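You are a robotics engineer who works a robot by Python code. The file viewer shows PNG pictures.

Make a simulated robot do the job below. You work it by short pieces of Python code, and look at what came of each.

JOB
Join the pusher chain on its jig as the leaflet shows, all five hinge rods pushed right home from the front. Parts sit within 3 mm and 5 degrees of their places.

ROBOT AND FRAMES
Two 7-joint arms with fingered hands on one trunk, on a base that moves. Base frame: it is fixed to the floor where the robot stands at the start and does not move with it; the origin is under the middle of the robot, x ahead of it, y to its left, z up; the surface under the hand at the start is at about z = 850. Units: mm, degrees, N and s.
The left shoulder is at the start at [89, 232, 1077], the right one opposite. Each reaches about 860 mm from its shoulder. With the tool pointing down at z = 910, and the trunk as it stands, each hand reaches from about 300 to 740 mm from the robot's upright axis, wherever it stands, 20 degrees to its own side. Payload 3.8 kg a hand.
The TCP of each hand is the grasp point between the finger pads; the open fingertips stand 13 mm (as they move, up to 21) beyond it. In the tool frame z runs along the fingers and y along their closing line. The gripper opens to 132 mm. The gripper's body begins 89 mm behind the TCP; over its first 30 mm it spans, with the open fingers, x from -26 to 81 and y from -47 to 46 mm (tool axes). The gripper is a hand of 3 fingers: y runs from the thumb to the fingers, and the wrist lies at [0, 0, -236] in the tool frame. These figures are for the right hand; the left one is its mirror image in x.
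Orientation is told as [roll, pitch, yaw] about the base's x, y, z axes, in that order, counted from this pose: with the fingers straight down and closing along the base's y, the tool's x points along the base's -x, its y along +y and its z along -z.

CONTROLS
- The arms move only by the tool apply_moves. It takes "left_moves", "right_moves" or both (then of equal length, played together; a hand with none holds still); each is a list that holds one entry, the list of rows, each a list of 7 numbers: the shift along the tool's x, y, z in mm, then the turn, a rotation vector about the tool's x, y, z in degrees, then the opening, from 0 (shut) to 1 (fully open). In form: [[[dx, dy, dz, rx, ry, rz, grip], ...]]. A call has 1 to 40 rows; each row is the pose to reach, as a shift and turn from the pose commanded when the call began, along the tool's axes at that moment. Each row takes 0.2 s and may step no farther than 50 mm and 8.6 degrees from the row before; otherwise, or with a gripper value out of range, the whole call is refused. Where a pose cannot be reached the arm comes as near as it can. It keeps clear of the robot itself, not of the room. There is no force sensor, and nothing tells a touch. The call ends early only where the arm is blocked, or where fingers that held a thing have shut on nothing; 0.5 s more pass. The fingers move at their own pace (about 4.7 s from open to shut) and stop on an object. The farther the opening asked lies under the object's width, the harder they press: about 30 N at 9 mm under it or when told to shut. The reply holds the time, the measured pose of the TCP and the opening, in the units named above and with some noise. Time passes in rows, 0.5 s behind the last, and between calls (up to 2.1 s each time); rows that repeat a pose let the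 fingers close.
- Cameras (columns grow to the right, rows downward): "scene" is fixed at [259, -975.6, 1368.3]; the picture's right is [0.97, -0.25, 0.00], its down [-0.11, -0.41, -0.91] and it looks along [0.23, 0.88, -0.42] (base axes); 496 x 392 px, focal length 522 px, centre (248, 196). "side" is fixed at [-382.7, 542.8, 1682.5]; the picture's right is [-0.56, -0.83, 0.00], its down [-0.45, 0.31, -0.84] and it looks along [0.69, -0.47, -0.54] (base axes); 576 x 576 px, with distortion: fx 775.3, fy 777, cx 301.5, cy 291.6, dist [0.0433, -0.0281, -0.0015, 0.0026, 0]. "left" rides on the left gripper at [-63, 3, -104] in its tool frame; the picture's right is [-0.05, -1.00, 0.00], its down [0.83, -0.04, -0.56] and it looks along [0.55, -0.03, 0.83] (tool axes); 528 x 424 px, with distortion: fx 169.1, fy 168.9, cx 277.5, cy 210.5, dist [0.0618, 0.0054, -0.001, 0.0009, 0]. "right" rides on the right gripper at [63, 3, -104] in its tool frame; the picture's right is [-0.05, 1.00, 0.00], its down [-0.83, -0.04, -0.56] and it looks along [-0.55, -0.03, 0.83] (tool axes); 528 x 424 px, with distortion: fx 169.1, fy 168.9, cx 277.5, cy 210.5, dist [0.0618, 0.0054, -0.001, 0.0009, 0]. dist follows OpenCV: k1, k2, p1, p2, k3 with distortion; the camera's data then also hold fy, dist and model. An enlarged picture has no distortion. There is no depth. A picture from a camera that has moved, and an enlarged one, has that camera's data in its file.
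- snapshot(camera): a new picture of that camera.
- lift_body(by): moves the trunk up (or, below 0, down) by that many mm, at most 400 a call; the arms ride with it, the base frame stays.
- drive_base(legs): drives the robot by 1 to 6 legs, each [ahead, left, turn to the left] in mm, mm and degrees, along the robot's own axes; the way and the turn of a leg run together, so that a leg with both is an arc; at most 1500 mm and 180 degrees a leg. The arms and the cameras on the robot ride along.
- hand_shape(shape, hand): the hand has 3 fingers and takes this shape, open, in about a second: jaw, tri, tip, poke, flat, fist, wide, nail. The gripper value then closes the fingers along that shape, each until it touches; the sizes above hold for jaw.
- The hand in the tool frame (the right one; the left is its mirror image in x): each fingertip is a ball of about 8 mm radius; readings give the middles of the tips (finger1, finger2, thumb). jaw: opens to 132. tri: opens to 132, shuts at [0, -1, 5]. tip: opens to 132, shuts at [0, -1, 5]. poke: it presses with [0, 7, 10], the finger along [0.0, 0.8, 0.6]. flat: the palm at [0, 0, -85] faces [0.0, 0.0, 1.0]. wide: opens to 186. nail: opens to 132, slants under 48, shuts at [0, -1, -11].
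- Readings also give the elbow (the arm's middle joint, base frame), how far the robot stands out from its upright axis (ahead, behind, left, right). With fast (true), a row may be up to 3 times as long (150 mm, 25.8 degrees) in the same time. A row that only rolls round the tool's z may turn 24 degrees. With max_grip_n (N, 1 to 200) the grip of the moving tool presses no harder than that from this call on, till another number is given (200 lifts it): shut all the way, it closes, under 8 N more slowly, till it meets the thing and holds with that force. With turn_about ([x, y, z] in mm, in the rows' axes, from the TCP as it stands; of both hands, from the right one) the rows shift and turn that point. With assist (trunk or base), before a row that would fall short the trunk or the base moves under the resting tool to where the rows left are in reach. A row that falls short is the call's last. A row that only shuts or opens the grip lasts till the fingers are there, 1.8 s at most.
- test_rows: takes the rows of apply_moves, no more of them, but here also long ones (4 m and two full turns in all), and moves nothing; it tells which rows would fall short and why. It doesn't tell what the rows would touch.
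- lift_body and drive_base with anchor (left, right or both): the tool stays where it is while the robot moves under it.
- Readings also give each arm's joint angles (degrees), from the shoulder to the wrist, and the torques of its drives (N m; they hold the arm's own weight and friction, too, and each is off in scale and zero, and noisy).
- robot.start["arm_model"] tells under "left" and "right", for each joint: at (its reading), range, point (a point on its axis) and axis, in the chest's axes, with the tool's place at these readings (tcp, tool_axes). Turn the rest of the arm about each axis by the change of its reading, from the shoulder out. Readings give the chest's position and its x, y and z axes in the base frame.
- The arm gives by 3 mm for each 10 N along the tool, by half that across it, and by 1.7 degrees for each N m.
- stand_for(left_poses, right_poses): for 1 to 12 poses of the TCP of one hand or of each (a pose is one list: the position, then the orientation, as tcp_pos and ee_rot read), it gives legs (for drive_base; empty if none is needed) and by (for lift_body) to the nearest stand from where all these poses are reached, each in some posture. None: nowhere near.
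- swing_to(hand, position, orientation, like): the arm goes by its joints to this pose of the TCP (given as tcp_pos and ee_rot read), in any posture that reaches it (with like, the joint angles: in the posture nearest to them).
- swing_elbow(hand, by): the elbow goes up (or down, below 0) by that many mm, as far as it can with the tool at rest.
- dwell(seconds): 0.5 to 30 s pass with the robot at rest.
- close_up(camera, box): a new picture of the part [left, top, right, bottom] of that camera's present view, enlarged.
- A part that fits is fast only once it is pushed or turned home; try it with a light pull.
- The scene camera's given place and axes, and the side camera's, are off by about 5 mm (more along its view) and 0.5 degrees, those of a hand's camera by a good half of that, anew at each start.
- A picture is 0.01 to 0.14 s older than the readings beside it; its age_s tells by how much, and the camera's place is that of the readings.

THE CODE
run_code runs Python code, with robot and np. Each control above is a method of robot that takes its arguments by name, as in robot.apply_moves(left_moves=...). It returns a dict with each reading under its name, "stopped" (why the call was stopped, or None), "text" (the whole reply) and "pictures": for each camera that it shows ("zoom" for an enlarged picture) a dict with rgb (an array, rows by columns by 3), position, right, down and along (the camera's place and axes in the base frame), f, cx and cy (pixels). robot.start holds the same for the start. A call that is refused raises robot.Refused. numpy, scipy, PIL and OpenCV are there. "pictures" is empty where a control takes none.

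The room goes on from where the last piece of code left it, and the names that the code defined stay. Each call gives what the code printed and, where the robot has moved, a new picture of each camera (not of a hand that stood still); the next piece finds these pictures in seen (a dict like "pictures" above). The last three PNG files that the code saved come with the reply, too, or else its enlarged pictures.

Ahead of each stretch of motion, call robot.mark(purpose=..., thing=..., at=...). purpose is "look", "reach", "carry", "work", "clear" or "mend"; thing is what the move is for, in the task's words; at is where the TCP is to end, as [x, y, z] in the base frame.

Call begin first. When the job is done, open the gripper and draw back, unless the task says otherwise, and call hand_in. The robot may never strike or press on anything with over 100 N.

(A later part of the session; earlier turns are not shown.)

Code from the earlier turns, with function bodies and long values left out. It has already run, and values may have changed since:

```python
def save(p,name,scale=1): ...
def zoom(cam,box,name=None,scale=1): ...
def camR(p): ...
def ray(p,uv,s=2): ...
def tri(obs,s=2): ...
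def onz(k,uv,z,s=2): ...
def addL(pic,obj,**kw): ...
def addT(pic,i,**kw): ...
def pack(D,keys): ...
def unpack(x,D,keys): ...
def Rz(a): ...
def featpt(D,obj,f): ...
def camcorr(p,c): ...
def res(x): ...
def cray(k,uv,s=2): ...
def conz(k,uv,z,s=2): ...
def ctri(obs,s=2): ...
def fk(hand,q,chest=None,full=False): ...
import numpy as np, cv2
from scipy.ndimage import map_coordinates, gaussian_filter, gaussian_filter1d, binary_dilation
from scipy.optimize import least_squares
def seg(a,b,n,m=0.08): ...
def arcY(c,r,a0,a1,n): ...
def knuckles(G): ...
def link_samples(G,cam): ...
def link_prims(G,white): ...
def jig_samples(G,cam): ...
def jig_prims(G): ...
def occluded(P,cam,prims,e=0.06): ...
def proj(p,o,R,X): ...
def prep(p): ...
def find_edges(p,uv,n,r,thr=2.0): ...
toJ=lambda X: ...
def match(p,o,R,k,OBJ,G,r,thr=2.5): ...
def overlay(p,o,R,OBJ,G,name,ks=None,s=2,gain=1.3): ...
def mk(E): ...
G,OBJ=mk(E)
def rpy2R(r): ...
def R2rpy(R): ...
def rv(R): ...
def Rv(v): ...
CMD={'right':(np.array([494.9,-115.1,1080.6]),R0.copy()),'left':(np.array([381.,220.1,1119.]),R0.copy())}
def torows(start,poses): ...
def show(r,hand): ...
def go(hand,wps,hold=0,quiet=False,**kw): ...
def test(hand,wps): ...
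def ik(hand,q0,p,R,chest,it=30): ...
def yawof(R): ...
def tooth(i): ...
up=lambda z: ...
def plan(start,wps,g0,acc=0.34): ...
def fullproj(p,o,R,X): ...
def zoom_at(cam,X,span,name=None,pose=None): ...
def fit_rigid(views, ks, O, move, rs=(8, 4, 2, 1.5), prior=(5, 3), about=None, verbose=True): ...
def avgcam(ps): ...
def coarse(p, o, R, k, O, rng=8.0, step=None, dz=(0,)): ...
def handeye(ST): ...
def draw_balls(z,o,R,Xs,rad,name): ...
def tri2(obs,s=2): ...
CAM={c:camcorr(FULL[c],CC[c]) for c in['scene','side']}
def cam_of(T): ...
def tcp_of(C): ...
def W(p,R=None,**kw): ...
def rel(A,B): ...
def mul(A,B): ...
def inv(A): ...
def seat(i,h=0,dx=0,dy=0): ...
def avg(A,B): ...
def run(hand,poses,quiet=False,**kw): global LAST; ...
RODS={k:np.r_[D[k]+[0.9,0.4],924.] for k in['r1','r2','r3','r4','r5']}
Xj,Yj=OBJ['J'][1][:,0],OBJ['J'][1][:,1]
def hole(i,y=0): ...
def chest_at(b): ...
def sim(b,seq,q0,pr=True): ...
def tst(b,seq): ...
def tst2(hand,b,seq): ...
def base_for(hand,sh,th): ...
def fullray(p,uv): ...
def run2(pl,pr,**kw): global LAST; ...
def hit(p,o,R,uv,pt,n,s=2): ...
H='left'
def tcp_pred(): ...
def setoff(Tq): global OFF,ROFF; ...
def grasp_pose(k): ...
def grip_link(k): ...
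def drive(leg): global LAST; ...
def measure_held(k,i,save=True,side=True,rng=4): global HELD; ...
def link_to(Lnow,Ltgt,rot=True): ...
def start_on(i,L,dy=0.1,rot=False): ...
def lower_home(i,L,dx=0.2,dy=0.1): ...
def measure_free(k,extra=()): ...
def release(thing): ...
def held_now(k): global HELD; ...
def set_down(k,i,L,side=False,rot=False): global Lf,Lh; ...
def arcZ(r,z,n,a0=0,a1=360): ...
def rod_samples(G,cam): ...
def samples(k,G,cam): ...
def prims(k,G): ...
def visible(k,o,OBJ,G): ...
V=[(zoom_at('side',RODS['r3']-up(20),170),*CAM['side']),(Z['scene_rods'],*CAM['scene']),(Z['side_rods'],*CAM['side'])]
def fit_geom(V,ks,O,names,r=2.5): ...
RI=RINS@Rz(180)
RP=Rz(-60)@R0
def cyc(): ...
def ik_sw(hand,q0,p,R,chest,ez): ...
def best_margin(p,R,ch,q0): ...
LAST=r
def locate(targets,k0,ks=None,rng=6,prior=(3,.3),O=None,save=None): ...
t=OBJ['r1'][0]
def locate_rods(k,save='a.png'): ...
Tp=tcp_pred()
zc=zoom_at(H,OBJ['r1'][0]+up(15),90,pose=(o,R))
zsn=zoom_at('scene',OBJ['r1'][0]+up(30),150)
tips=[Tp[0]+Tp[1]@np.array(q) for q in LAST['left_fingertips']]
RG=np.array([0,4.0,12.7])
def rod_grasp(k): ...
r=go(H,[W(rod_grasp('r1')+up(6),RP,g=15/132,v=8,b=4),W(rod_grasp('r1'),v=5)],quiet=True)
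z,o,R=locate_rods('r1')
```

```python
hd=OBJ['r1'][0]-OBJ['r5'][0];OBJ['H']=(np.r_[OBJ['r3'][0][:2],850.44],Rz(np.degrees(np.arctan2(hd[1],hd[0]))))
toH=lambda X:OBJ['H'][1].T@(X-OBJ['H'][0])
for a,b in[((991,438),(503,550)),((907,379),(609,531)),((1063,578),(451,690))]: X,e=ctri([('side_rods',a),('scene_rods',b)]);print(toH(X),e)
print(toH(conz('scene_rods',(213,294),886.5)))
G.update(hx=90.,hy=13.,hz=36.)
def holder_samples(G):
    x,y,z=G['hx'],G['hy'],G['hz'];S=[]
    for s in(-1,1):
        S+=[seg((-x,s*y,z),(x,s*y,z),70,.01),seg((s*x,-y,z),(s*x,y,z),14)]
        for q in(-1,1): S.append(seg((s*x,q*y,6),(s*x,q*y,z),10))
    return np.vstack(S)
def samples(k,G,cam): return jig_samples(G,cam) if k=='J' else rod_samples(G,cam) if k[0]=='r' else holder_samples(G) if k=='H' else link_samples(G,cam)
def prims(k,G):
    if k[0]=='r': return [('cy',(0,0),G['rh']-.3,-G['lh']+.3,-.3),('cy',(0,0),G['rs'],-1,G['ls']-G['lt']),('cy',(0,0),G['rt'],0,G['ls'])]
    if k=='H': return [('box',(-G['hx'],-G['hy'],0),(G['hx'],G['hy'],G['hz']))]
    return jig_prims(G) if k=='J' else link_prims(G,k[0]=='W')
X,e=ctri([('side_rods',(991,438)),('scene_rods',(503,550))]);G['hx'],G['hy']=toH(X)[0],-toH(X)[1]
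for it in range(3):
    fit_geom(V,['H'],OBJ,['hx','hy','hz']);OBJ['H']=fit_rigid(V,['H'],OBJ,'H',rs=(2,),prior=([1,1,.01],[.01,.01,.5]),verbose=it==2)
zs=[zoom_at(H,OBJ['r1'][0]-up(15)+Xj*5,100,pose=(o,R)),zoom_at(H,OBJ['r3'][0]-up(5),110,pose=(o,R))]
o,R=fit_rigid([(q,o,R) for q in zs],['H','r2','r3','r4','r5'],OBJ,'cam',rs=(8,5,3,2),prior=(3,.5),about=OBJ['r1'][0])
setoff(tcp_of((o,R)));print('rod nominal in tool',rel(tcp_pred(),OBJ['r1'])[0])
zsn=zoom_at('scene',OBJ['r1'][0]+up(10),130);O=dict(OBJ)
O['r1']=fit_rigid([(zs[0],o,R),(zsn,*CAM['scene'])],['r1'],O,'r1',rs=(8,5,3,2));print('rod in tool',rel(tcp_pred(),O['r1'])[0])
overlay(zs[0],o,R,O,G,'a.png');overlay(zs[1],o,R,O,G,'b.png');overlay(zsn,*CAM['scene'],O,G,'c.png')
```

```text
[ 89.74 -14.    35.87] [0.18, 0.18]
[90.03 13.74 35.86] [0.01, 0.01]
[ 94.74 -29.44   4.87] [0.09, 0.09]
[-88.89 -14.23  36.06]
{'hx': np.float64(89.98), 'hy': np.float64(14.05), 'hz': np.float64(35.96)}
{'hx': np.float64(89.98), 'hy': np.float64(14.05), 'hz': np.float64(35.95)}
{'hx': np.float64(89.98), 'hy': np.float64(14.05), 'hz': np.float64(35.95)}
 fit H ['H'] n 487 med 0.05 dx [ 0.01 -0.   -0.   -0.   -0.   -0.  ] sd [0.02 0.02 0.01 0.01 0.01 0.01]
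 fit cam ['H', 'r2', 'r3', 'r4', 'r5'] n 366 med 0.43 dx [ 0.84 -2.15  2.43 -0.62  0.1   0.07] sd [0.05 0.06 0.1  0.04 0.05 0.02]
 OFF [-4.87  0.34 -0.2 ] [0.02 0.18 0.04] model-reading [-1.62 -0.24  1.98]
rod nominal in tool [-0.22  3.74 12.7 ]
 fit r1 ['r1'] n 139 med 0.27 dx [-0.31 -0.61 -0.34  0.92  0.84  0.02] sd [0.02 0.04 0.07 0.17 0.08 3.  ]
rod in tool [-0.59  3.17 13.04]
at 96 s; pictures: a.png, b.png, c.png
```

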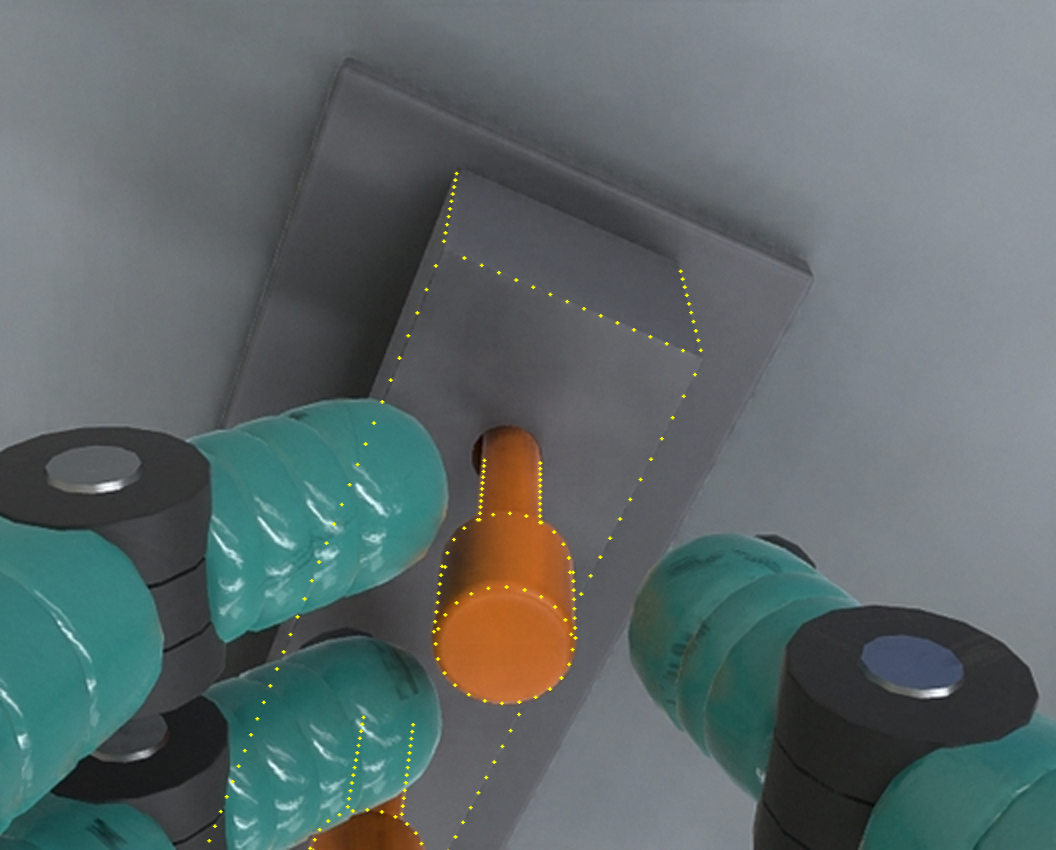

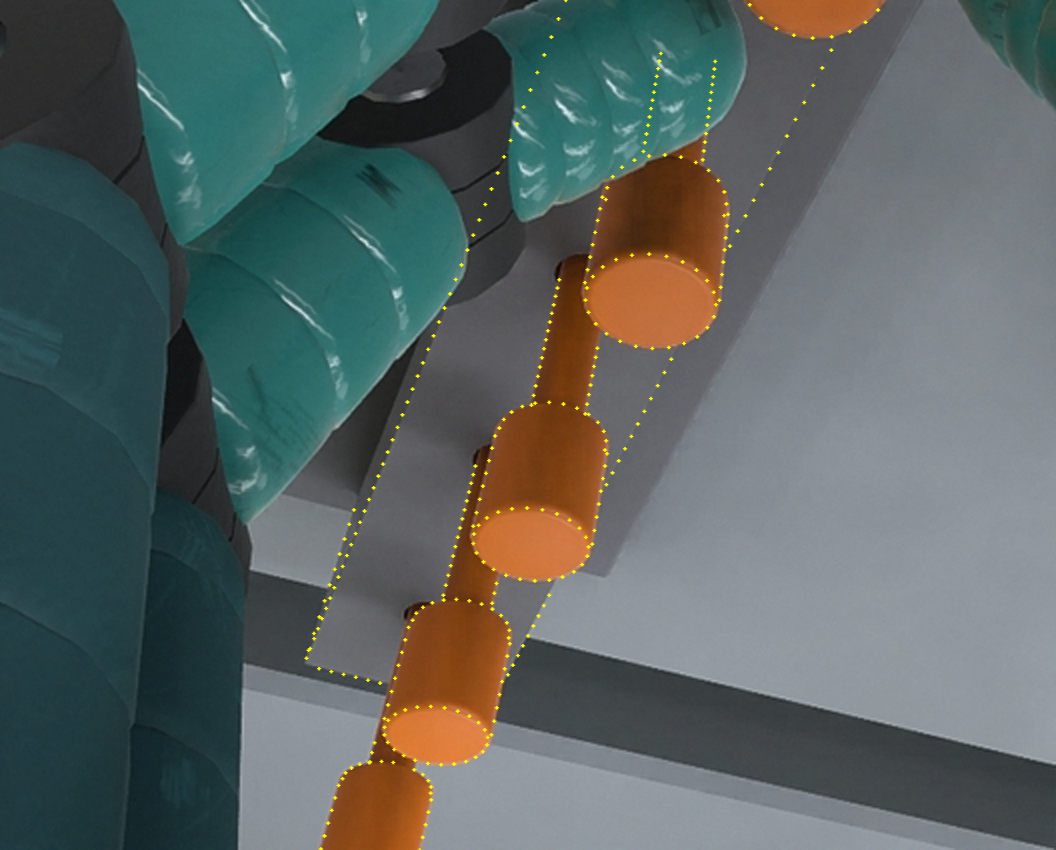

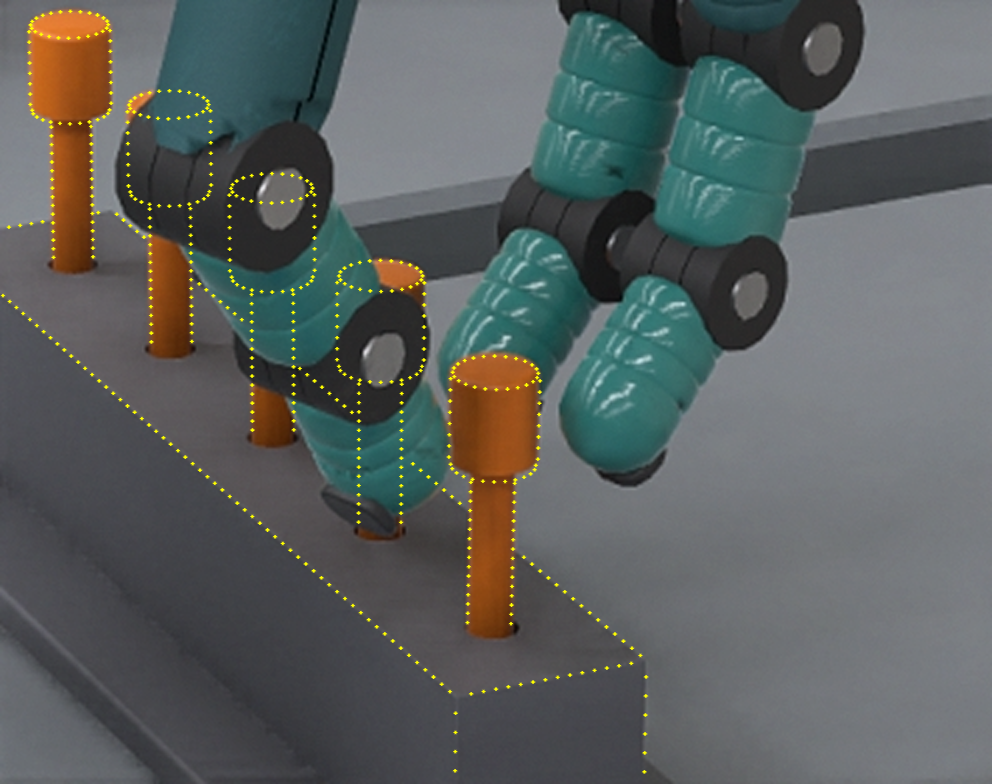

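```python
OBJ['r1']=O['r1']
p0,Rc=CMD[H]
r=run(H,[(p0,Rc,1.0/132)]*2,max_grip_n=4)
Tp=tcp_pred();o,R=cam_of(Tp)
z=zoom_at(H,OBJ['r1'][0],70,pose=(o,R));zsn=zoom_at('scene',OBJ['r1'][0]+up(10),130);O=dict(OBJ)
O['r1']=fit_rigid([(z,o,R),(zsn,*CAM['scene'])],['r1'],O,'r1',rs=(8,5,3,2));d=rel(Tp,O['r1']);print('rod in tool',d[0],np.degrees(d[1][:2,2]))
draw_balls(z,o,R,[Tp[0]+Tp[1]@np.array(q) for q in LAST['left_fingertips']],8,'a.png');overlay(zsn,*CAM['scene'],O,G,'c.png',['r1'])
```

```text
t 97.3 stopped None
 cmd [561.75  54.01 923.48] [  0.06  -0.05 -60.16]
  tcp_pos [558.5, 54.5, 921.3]
  ee_rot [-0.1, 0.2, -60.1]
  opening 0.6
  fingertips [[-12.0, 8.7, 4.8], [12.1, 8.0, 5.5], [-0.4, -10.1, 5.2]]
  joint angles [112.6, 64.8, -69.4, 55.7, -87.4, 98.9, -124.8]
  joint torques [15.23, 3.51, 5.35, 0.0, -0.11, -0.08, -0.09]
  elbow [280.2, 149.0, 1110.7]
  chest [-90.0, -209.5, 1064.0] base [-132.2, -204.0, -8.7]
 fit r1 ['r1'] n 77 med 0.24 dx [ 0.25  1.67  0.99  2.49 -0.96  0.36] sd [0.03 0.07 0.1  0.34 0.15 1.99]
rod in tool [ 0.73  4.21 12.05] [2.53 2.02]
at 97 s; pictures: scene, left, side, a.png, c.png
```

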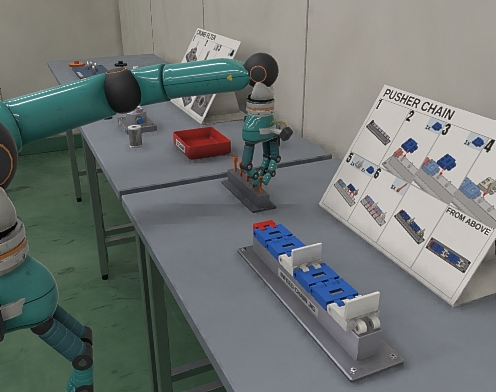

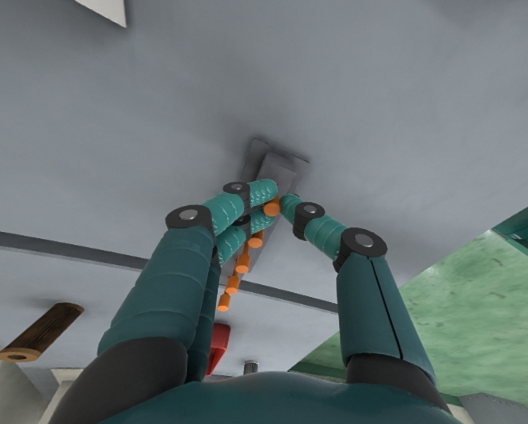

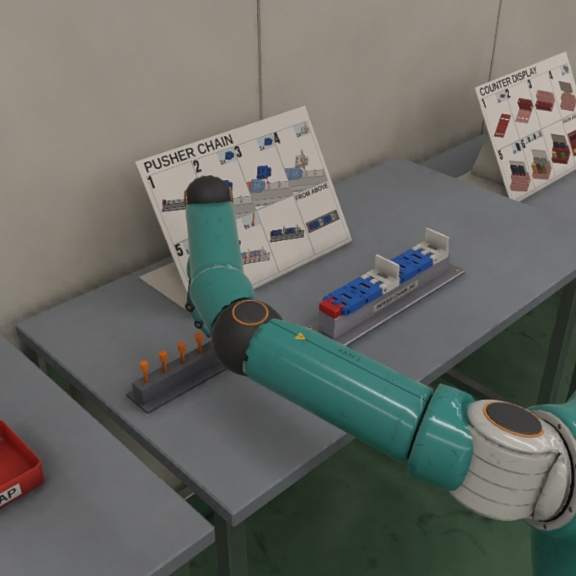

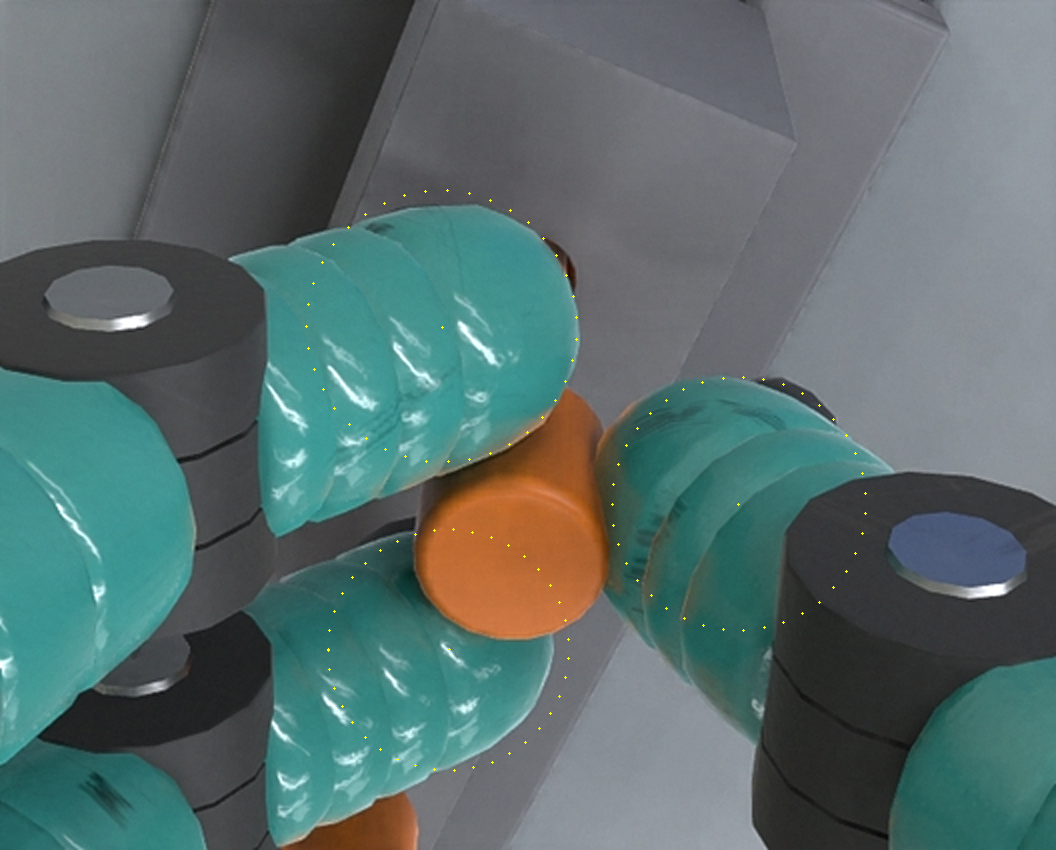

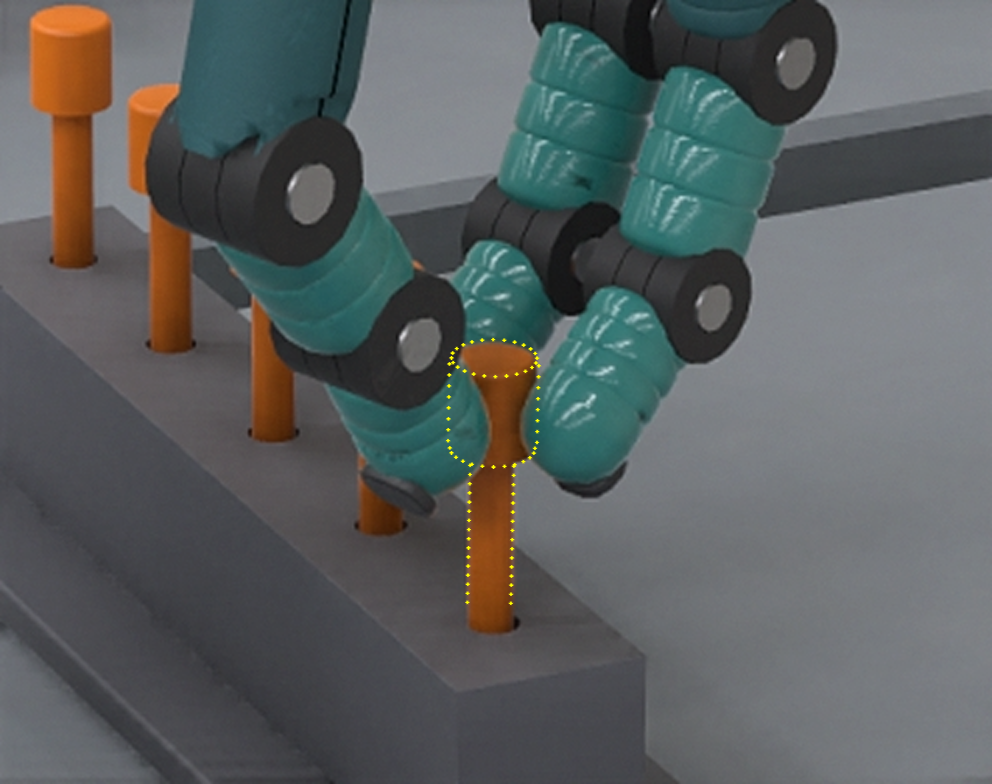

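```python
HELD=rel(Tp,O['r1'])
robot.mark(purpose='carry',thing='first hinge rod',at=hole(0,-75).tolist())
r=go(H,[dict(p=p0+up(44),v=8)])
Tp=tcp_pred();o,R=cam_of(Tp);O=dict(OBJ);O['r1']=mul(Tp,HELD)
z=zoom_at(H,O['r1'][0]-up(15),90,pose=(o,R));zsn=zoom_at('scene',O['r1'][0]-up(20),130);zsd=zoom_at('side',O['r1'][0]-up(20),170)
overlay(z,o,R,O,G,'a.png',['r1']);overlay(zsn,*CAM['scene'],O,G,'b.png',['H']);overlay(zsd,*CAM['side'],O,G,'c.png',['H'],s=1)
```

```text
t 99.1 stopped None
 cmd [561.75  54.01 967.48] [  0.06  -0.05 -60.16]
  tcp_pos [559.0, 55.1, 966.4]
  ee_rot [-0.1, 0.2, -60.2]
  opening 0.4
  fingertips [[-12.0, 8.7, 4.8], [12.1, 8.0, 5.5], [0.1, -8.6, 3.4]]
  joint angles [117.4, 63.8, -69.1, 51.6, -87.9, 103.6, -126.6]
  joint torques [15.95, 2.49, 4.89, -0.38, -0.08, -0.06, -0.15]
  elbow [281.7, 141.8, 1131.8]
  chest [-90.0, -209.5, 1064.0] base [-132.2, -204.0, -8.7]
at 99 s; pictures: scene, left, side, a.png, b.png, c.png
```

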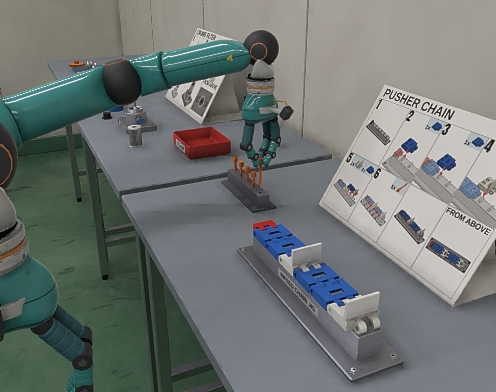

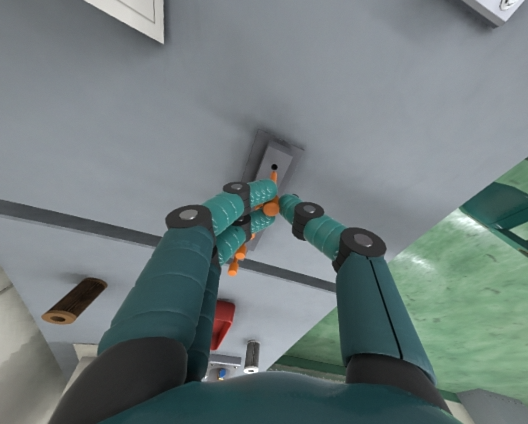

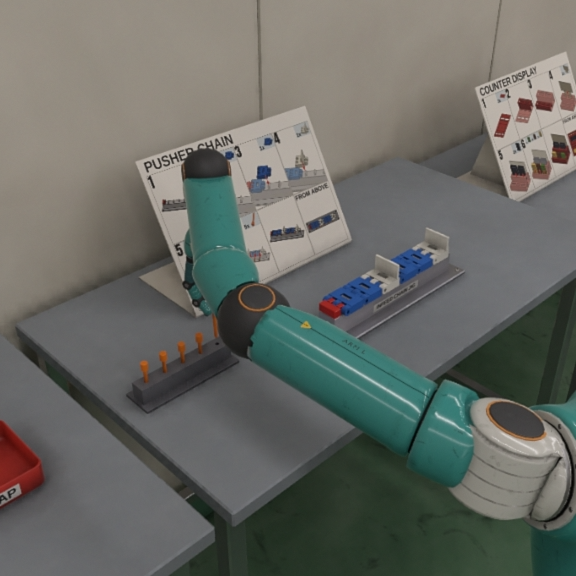

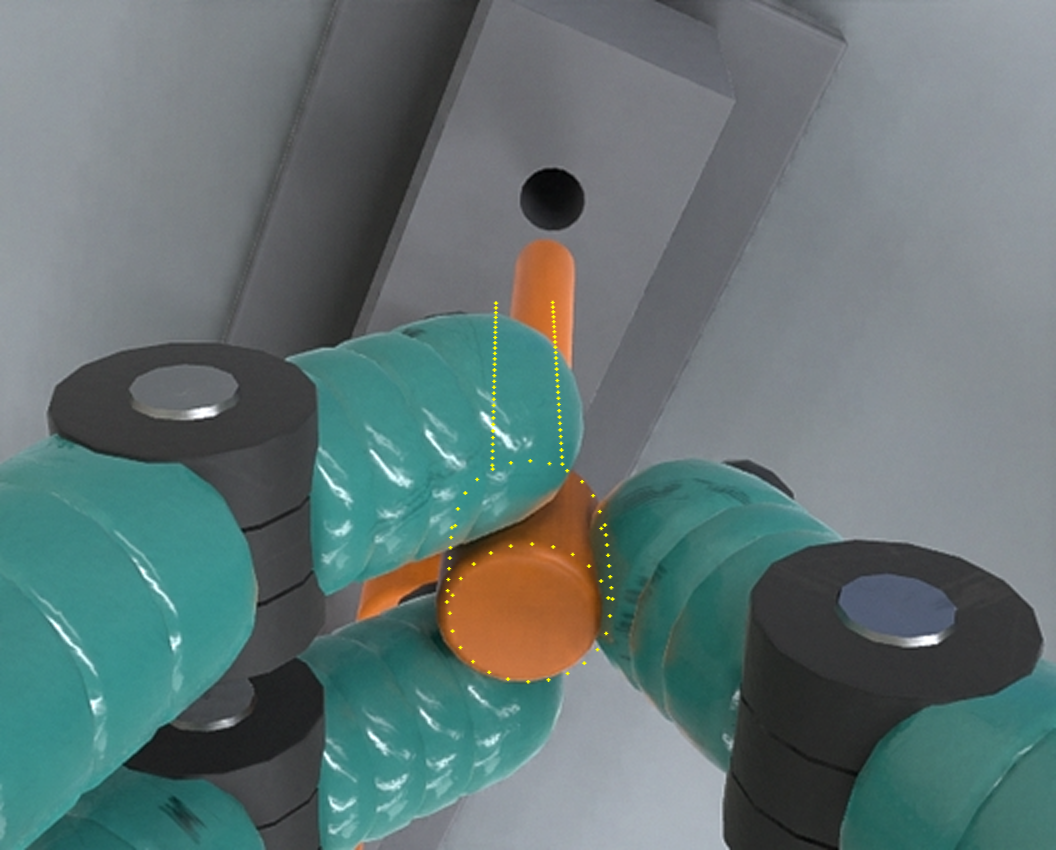

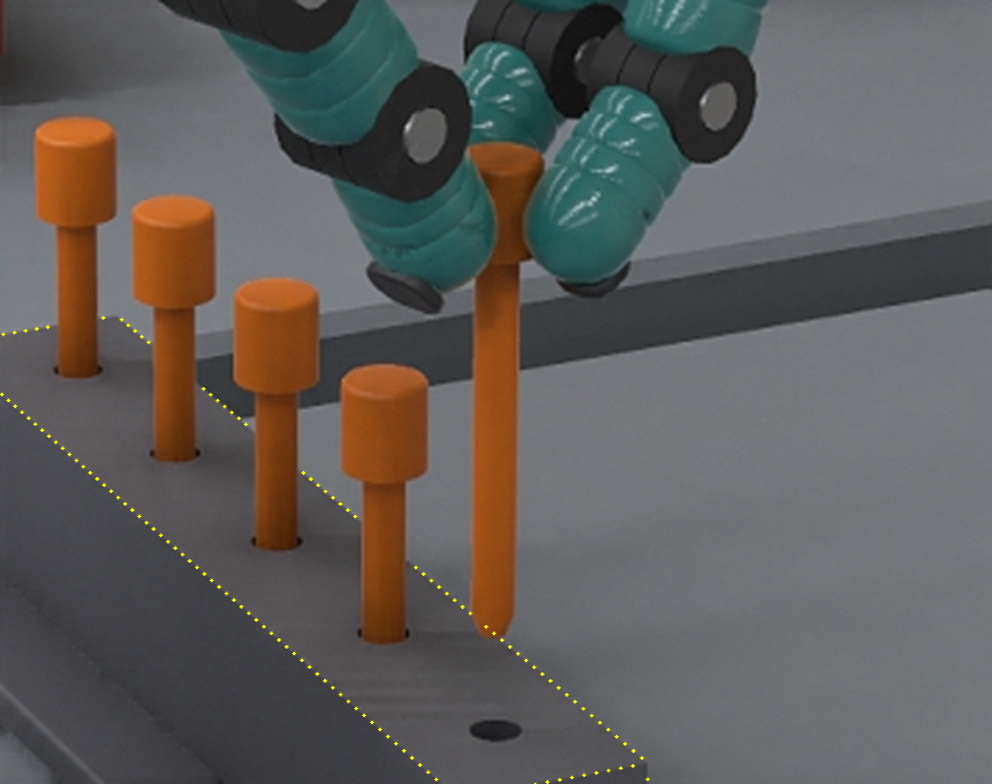

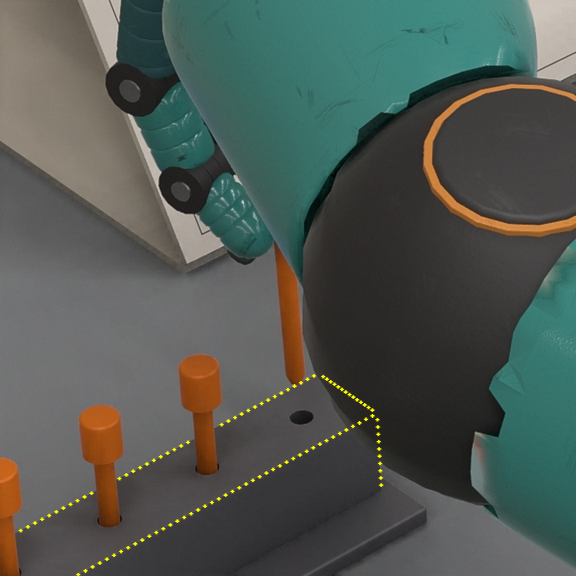

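```python
G.update(rh=6.,lh=14.,rs=2.97,ls=55.,lt=5.,rt=1.5,rf=.9)
def rod_sdf(P,g):
    r=np.hypot(P[...,0],P[...,1]);z=P[...,2];f=g['rf']
    a=r-(g['rh']-f);b=abs(z+g['lh']/2)-(g['lh']/2-f);dh=np.hypot(np.maximum(a,0),np.maximum(b,0))+np.minimum(np.maximum(a,b),0)-f
    k=(g['rs']-g['rt'])/g['lt'];ds=np.maximum.reduce([r-g['rs'],(r-g['rs']+k*(z-g['ls']+g['lt']))/np.hypot(1,k),z-g['ls'],-z-5])
    return dh,ds
def ray_res(o,d,T,g):
    ol=T[1].T@(o-T[0]);dl=d@T[1];out=[]
    for j,zc in enumerate((-7,28)):
        t0=(np.array([0,0,zc])-ol)@dl.T;lo,hi=t0-45,t0+45
        for it in range(34):
            m1=lo+(hi-lo)*.4;m2=lo+(hi-lo)*.6
            c=rod_sdf(ol+dl*m1[:,None],g)[j]<rod_sdf(ol+dl*m2[:,None],g)[j];hi=np.where(c,m2,hi);lo=np.where(c,lo,m1)
        out.append(rod_sdf(ol+dl*((lo+hi)/2)[:,None],g)[j])
    return np.minimum(*out)
def orange_pts(p):
    if 'op' in p: return p['op']
    im=prep(p);r,g,b=im.transpose(2,0,1);m=((r-b>28)&(r>1.3*g)&(g>1.15*b)&(g>.27*r)).astype(np.uint8)
    m=cv2.morphologyEx(m,cv2.MORPH_OPEN,np.ones((3,3),np.uint8));cs,_=cv2.findContours(m,cv2.RETR_EXTERNAL,cv2.CHAIN_APPROX_NONE)
    cs=[c[::3,0] for c in cs if len(c)>15]
    if not cs: p['op']=(np.zeros((0,2)),np.zeros(0,bool));return p['op']
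    uv=np.vstack(cs);gy,gx=np.gradient(gaussian_filter(m.astype(float),2));n=-np.c_[gx[uv[:,1],uv[:,0]],gy[uv[:,1],uv[:,0]]];n/=np.linalg.norm(n,axis=1)[:,None]+1e-9
    q=dict(p);q['teal']=np.zeros_like(p['teal']);e,ok,_=find_edges(q,uv+.5,n,2.5,3)
    p['op']=(e[ok],p['teal'][uv[ok,1],uv[ok,0]]);return p['op']
def fit_rod(V,T,others=(),prior=(3,4),geom=(),gates=(4,2,1,.6),verbose=True):
    D_=[]
    for p,o,R in V:
        e,tl=orange_pts(p)
        if len(e)==0: continue
        d=np.c_[(e-[p['cx'],p['cy']])/p['f'],np.ones(len(e))]@R.T;d/=np.linalg.norm(d,axis=1)[:,None];ok=np.ones(len(e),bool)
        for To in others: ok&=ray_res(o,d,To,G)>.8
        D_.append((o,d[ok],tl[ok]))
    def pose(x): return T[0]+T[1]@x[:3],T[1]@Rv([x[3],x[4],0])
    x=np.zeros(5+len(geom));pr=np.r_[np.broadcast_to(prior[0],3),[prior[1]]*2,[2]*len(geom)]
    gg=lambda x:{**G,**{q:G[q]+x[5+i] for i,q in enumerate(geom)}}
    for gate in gates:
        S_=[]
        for o,d,tl in D_:
            r=abs(ray_res(o,d,pose(x),gg(x)));S_.append((o,d[(r<gate)&(~tl|((gate<=1)&(r<.35)))]))
        s=least_squares(lambda x:np.concatenate([ray_res(o,d,pose(x),gg(x))/.1 for o,d in S_]+[x/pr]),x,loss='cauchy',f_scale=max(1,gate*2),diff_step=None,jac=lambda x:jac_(lambda x:np.concatenate([ray_res(o,d,pose(x),gg(x))/.1 for o,d in S_]+[x/pr]),x),max_nfev=15);x=s.x
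    if geom: G.update(gg(x));print({q:round(G[q],2) for q in geom})
    if verbose: print(' rodfit n',[len(d) for o,d in S_],'med %.3f'%(np.median(abs(s.fun))*.1),'dx',x[:5],'sd',np.sqrt(np.diag(np.linalg.inv(s.jac.T@s.jac)))[:5])
    return pose(x)
def jac_(f,x,h=.01):
    f0=f(x);return np.stack([(f(x+h*e)-f0)/h for e in np.eye(len(x))],1)
def showheld(): print(' held',HELD[0],'tilt',np.degrees(HELD[1][:2,2]),'tip',HELD[0]+HELD[1][:,2]*G['ls'])
def locate_holder(k,rng=4,save=None):
    O={q:v for q,v in OBJ.items() if q!=k};ks=['H']+[q for q in RODS if q>k];o,R=cam_of(tcp_pred());c=np.r_[RODS[k][:2],886.]
    zs=[zoom_at(H,c+Xj*10,120,pose=(o,R)),zoom_at(H,OBJ['H'][0]-Xj*60+up(45),120,pose=(o,R))]
    if k>'r1': zs.append(zoom_at(H,OBJ['H'][0]+Xj*70+up(30),90,pose=(o,R)))
    o,R=fit_rigid([(q,o,R) for q in zs],ks,O,'cam',rs=(14,10,7),prior=(3,.01),about=c,verbose=False)
    o,R=fit_rigid([(q,o,R) for q in zs],ks,O,'cam',rs=(5,3,2),prior=(3,.3),about=c)
    setoff(tcp_of((o,R)))
    if save: overlay(zs[0],o,R,O,G,save)
    return o,R
o,R=locate_holder('r1');Tp=tcp_pred()
T=fit_rod([(z,o,R),(zsn,*CAM['scene']),(zsd,*CAM['side'])],(mul(Tp,HELD)[0],Tp[1]),[OBJ[q] for q in RODS if q!='r1'],geom=('ls','lt','rt','rs'))
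HELD=rel(Tp,T);showheld();O['r1']=T
overlay(z,o,R,O,G,'a.png',['r1']);overlay(zsn,*CAM['scene'],O,G,'b.png',['r1'])
```

```text
fit cam ['H', 'r2', 'r3', 'r4', 'r5'] n 232 med 0.32 dx [ 0.19 -0.07  0.35 -0.12 -0.02  0.06] sd [0.03 0.04 0.12 0.04 0.05 0.01]
 OFF [-4.87  1.37  0.42] [-0.11  0.17  0.09] model-reading [-2.12  0.29  1.5 ]
{'ls': np.float64(54.99), 'lt': np.float64(3.13), 'rt': np.float64(1.67), 'rs': np.float64(2.88)}
 rodfit n [82, 131, 85] med 0.050 dx [-0.35  0.22  0.49  0.68 -0.38] sd [0.03 0.02 0.07 0.03 0.06]
 held [ 0.38  4.43 12.54] tilt [-0.38 -0.68] tip [ 0.01  3.78 67.52]
at 99 s; pictures: a.png, b.png
```

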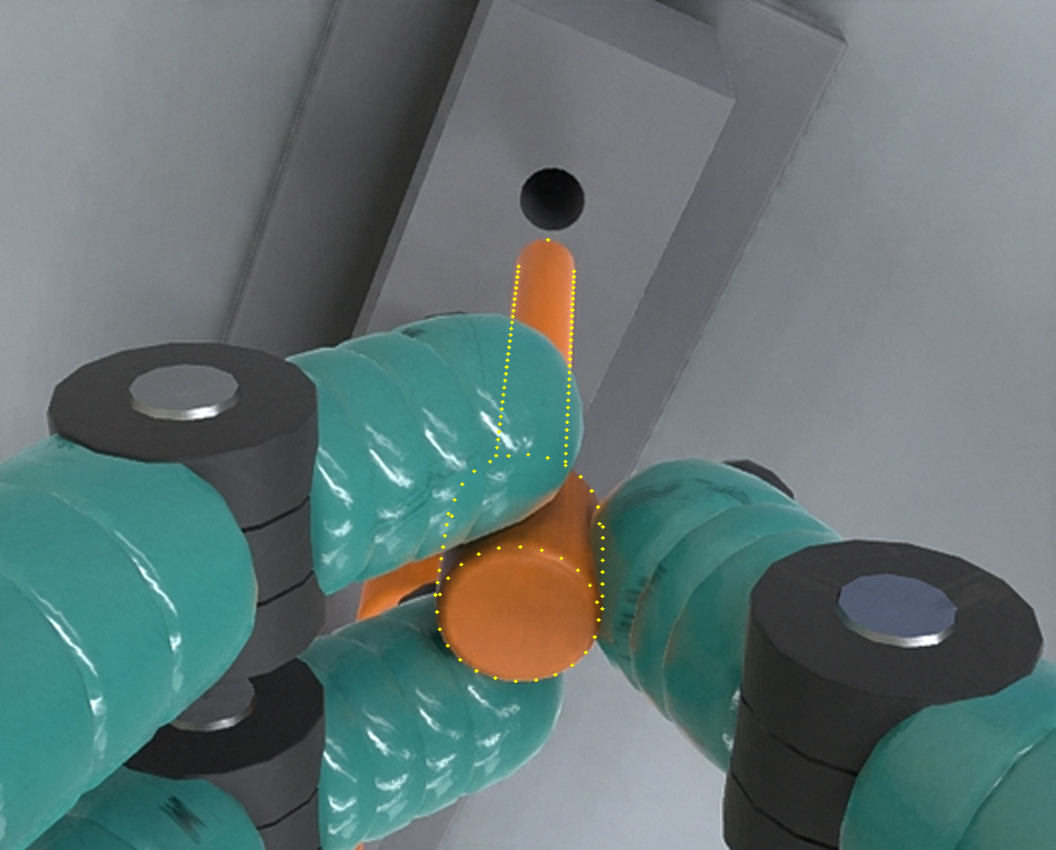

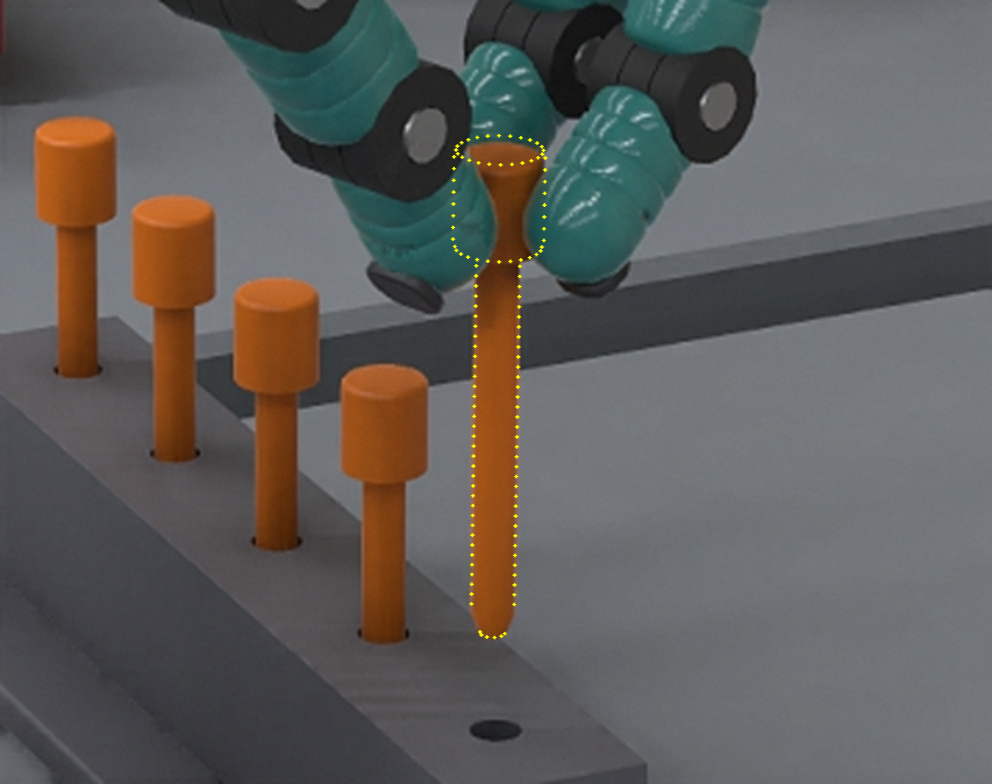

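```python
G['ls']=54.6
def rod_tool(i,ytip,dx=0,dz=0,held=None):
    # tool pose (model frame) that puts the rod's tip ytip mm past the front face of hole i, rod along Yj
    held=held or HELD;a=RI@held[1][:,2];c=np.cross(a,Yj);R=Rv(np.degrees(c))@RI
    return hole(i,ytip)+Xj*dx+up(dz)-R@(held[0]+held[1][:,2]*G['ls']),R
OFF=np.array([-3.8,0.6,1.2]);ROFF=Rv([-.1,.1,.15])
def carry_wps(i,ytip=-8):
    p,R=rod_tool(i,ytip)
    return [W(p-Yj*22+up(48)-Xj*25,R,b=45),W(p,R,v=14)]
wp=carry_wps(0);test(H,wp)
for p,R,g in plan(CMD[H],wp,0): print(np.round(toJ(p+OFF)),np.round(toJ(p+OFF+R@[0,4,67.5])),np.round(toJ(p+OFF+R@[45,0,-115])),np.round(p+R@[0,0,-236]))
```

```text
20 every row is in reach
left fingertips at the last pose, as now bent (base frame): [[427.0, -224.0, 920.0], [427.0, -224.0, 896.0], [429.0, -241.0, 908.0]]
[-226.   78.   68.] [-226.   84.    1.] [-270.   60.  182.] [ 553.   52. 1203.]
[-218.   72.   68.] [-217.   80.    0.] [-265.   47.  179.] [ 536.   49. 1202.]
[-204.   60.   67.] [-200.   73.    1.] [-255.   23.  173.] [ 505.   41. 1198.]
[-188.   45.   66.] [-180.   65.    2.] [-243.   -5.  165.] [ 468.   30. 1191.]
[-171.   30.   65.] [-161.   57.    4.] [-228.  -33.  155.] [ 431.   16. 1181.]
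[-154.   15.   64.] [-142.   49.    7.] [-213.  -59.  143.] [ 395.    1. 1168.]
[-138.    1.   64.] [-124.   41.   11.] [-195.  -85.  131.] [ 360.  -17. 1152.]
[-121.  -14.   63.] [-107.   32.   15.] [-177. -110.  118.] [ 327.  -37. 1133.]
[-105.  -29.   62.] [-91.  22.  20.] [-157. -133.  103.] [ 296.  -60. 1113.]
[-88. -43.  61.] [-75.  12.  25.] [-135. -154.   89.] [ 268.  -84. 1091.]
[-71. -58.  60.] [-60.   2.  30.] [-112. -174.   74.] [ 242. -111. 1068.]
[-55. -73.  59.] [-46. -10.  36.] [ -88. -191.   60.] [ 220. -140. 1044.]
[-38. -87.  59.] [-32. -22.  42.] [ -63. -208.   45.] [ 200. -170. 1019.]
[ -21. -102.   57.] [-19. -35.  47.] [ -36. -221.   31.] [ 185. -203.  994.]
[  -6. -112.   53.] [ -7. -45.  48.] [ -13. -230.   18.] [ 176. -231.  971.]
[   5. -116.   47.] [  2. -49.  45.] [   3. -233.    5.] [ 174. -250.  953.]
[  14. -115.   37.] [ 10. -48.  36.] [  15. -231.   -7.] [ 177. -263.  938.]
[  21. -110.   25.] [ 16. -43.  25.] [  22. -226.  -19.] [ 183. -269.  926.]
[  27. -105.   14.] [ 22. -38.  14.] [  28. -220.  -30.] [ 190. -274.  914.]
[  30. -103.    9.] [ 25. -35.   8.] [  31. -218.  -36.] [ 193. -276.  909.]
at 99 s; pictures: scene, side
```

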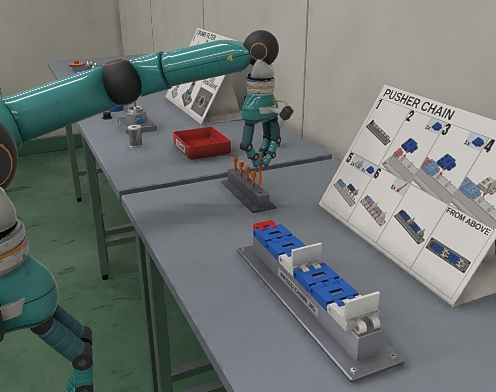

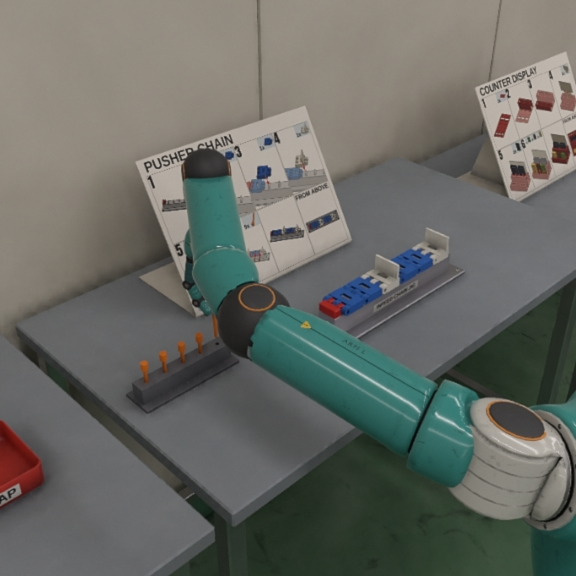

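```python
def carry_wps(i,ytip=-8):
    p,R=rod_tool(i,ytip)
    return [W(p-Yj*22+up(60)-Xj*25,R,b=50),W(p,R,v=16)]
r=go(H,carry_wps(0))
zoom_at('scene',hole(0,-110),330,'a.png');zoom_at(H,hole(0,-10),120,'b.png',pose=cam_of(tcp_pred()));
```

```text
t 103.5 stopped None
 cmd [ 424.71 -233.19  907.85] [ 17.44 -89.73  -6.98]
  tcp_pos [424.7, -233.7, 908.2]
  ee_rot [-27.2, -89.5, 37.7]
  opening 0.4
  fingertips [[-12.0, 8.7, 4.8], [12.1, 8.0, 5.5], [0.1, -8.6, 3.4]]
  joint angles [144.4, 10.2, -133.1, 113.0, -130.4, 108.1, 72.9]
  joint torques [13.74, 4.34, 2.75, -1.1, -0.3, 0.93, -0.12]
  elbow [247.2, -157.7, 1175.8]
  chest [-89.9, -209.6, 1063.8] base [-132.3, -204.0, -8.7]
at 104 s; pictures: scene, left, side, a.png, b.png
```

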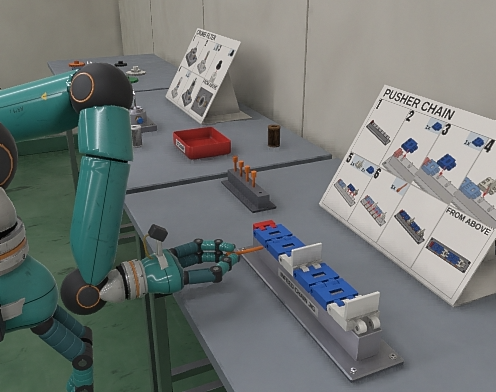

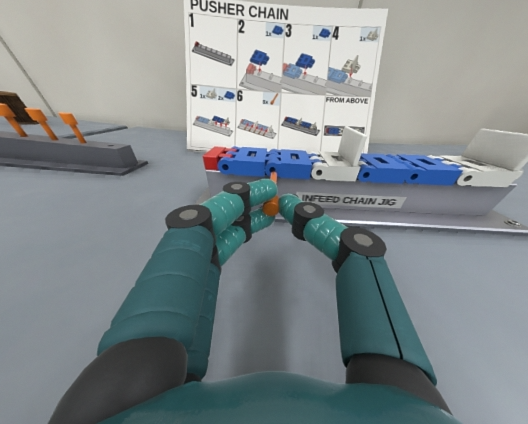

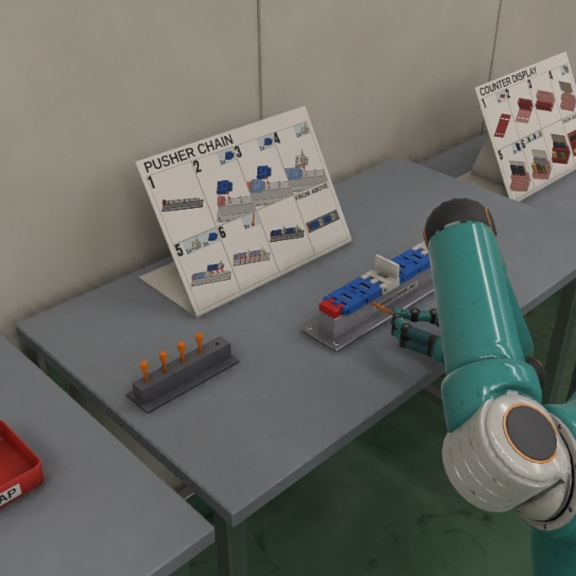

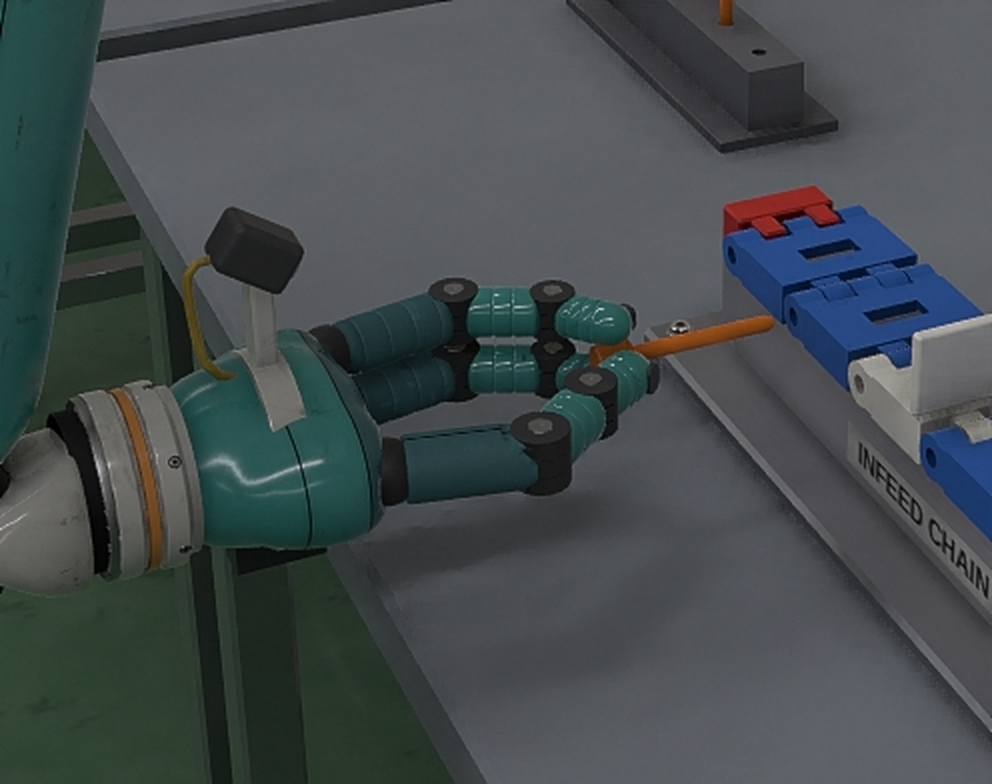

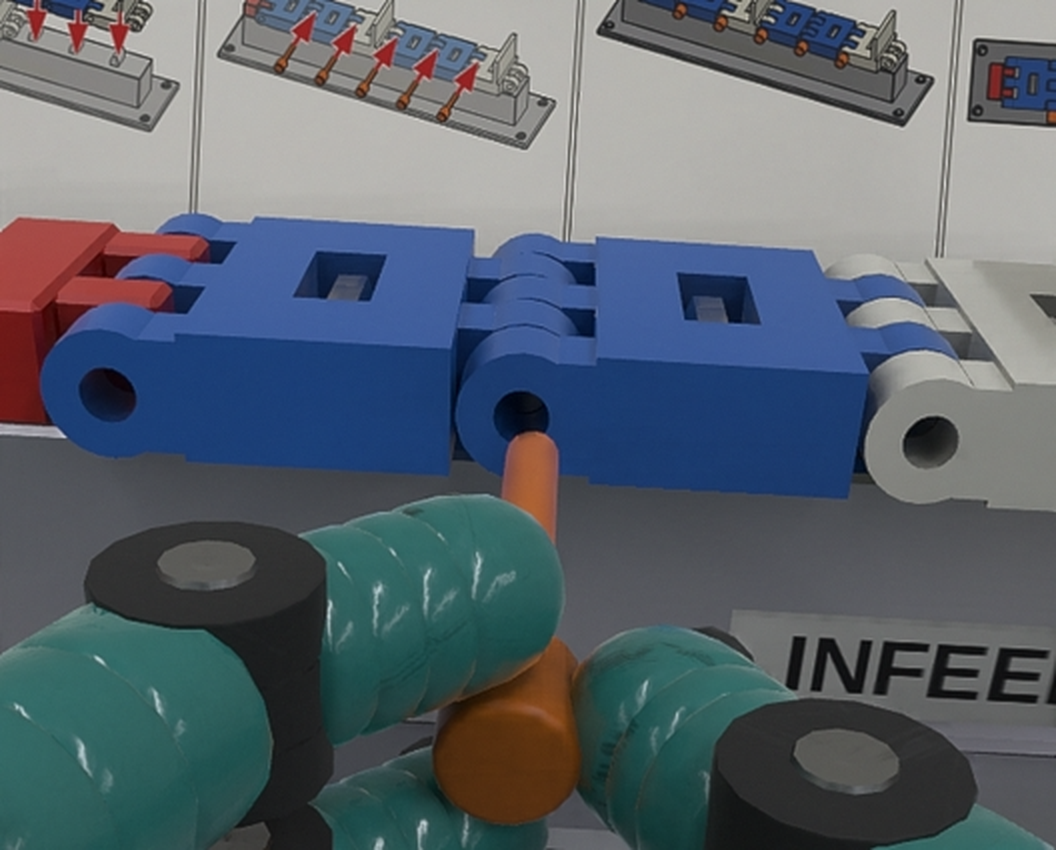

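```python
CH=['B1','B2','W2','B3','B4','W1']
def measure_rod(k,i,save=True,rng=4,fixed=('scene','side'),free=None):
    global HELD
    O={q:v for q,v in OBJ.items() if q!=k};O[k]=free or mul(tcp_pred(),HELD)
    o,R=cam_of(tcp_pred());zs=[zoom_at(H,hole(i,10)+Xj*25,80,pose=(o,R)),zoom_at(H,hole(i,10)-Xj*40,90,pose=(o,R))]
    zs.append(zoom_at(H,hole(i,10)+Xj*(95 if i<3 else -115),90,pose=(o,R)))
    if rng: o=o-coarse(zs[0],o,R,CH[i+1],O,rng=rng)
    o,R=fit_rigid([(z,o,R) for z in zs],CH,O,'cam',rs=(8,5),prior=(3,.1),about=hole(i),verbose=False)
    o,R=fit_rigid([(z,o,R) for z in zs],CH,O,'cam',rs=(3,2,1.5),prior=(3,.4),about=hole(i))
    setoff(tcp_of((o,R)));Tp=tcp_pred();T=free or mul(Tp,HELD)
    mid=T[0]+T[1][:,2]*20
    V=[(zoom_at(H,T[0]+T[1][:,2]*12,75,pose=(o,R)),o,R)]+[(zoom_at(c,mid,130 if c=='scene' else 170),*CAM[c]) for c in fixed]
    T=fit_rod(V,T,[OBJ[q] for q in RODS if q<k]);O[k]=T
    if free is None: HELD=rel(Tp,T);showheld()
    Jr=OBJ['J'][1].T;tip=Jr@(T[0]+T[1][:,2]*G['ls']-hole(i));sh=Jr@(T[0]-hole(i));a=Jr@T[1][:,2]
    print('TIP',tip,'SHOULDER',sh,'tilt x,z deg',np.degrees(a[[0,2]]))
    overlay(*V[0],O,G,'a.png',s=2 if save else 1,gain=1.)
    if save:
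        for n,v in zip('bc',V[1:]): overlay(*v,O,G,n+'.png',[k],s=2 if n=='b' else 1)
    return T
T=measure_rod('r1',0)
zb=zoom_at('scene',hole(0,-110),330);Tp=tcp_pred()
for uv in[(240,574),(326,552)]: print('box',rel(Tp,(hit(zb,*CAM['scene'],uv,Tp[0]-Tp[1][:,1]*10,Tp[1][:,1]),np.eye(3)))[0])
```

```text
fit cam ['B1', 'B2', 'W2', 'B3', 'B4', 'W1'] n 677 med 0.28 dx [ 0.   -0.02 -0.    0.01 -0.01  0.04] sd [0.04 0.01 0.01 0.01 0.01 0.02]
 OFF [-3.6  -1.04  1.41] [-0.41  0.07  0.04] model-reading [-3.59 -0.52  1.06]
 rodfit n [92, 134, 92] med 0.093 dx [-0.46  0.17 -0.51 -0.28 -0.03] sd [0.02 0.02 0.04 0.04 0.04]
 held [-0.08  4.61 12.03] tilt [-0.4 -0.4] tip [-0.46  4.23 66.63]
TIP [ 1.34 -8.59  0.63] SHOULDER [  1.5  -63.19   0.63] tilt x,z deg [-0.17 -0.  ]
box [  37.9   -10.   -133.88]
box [  37.88  -10.   -104.79]
at 104 s; pictures: a.png, b.png, c.png
```

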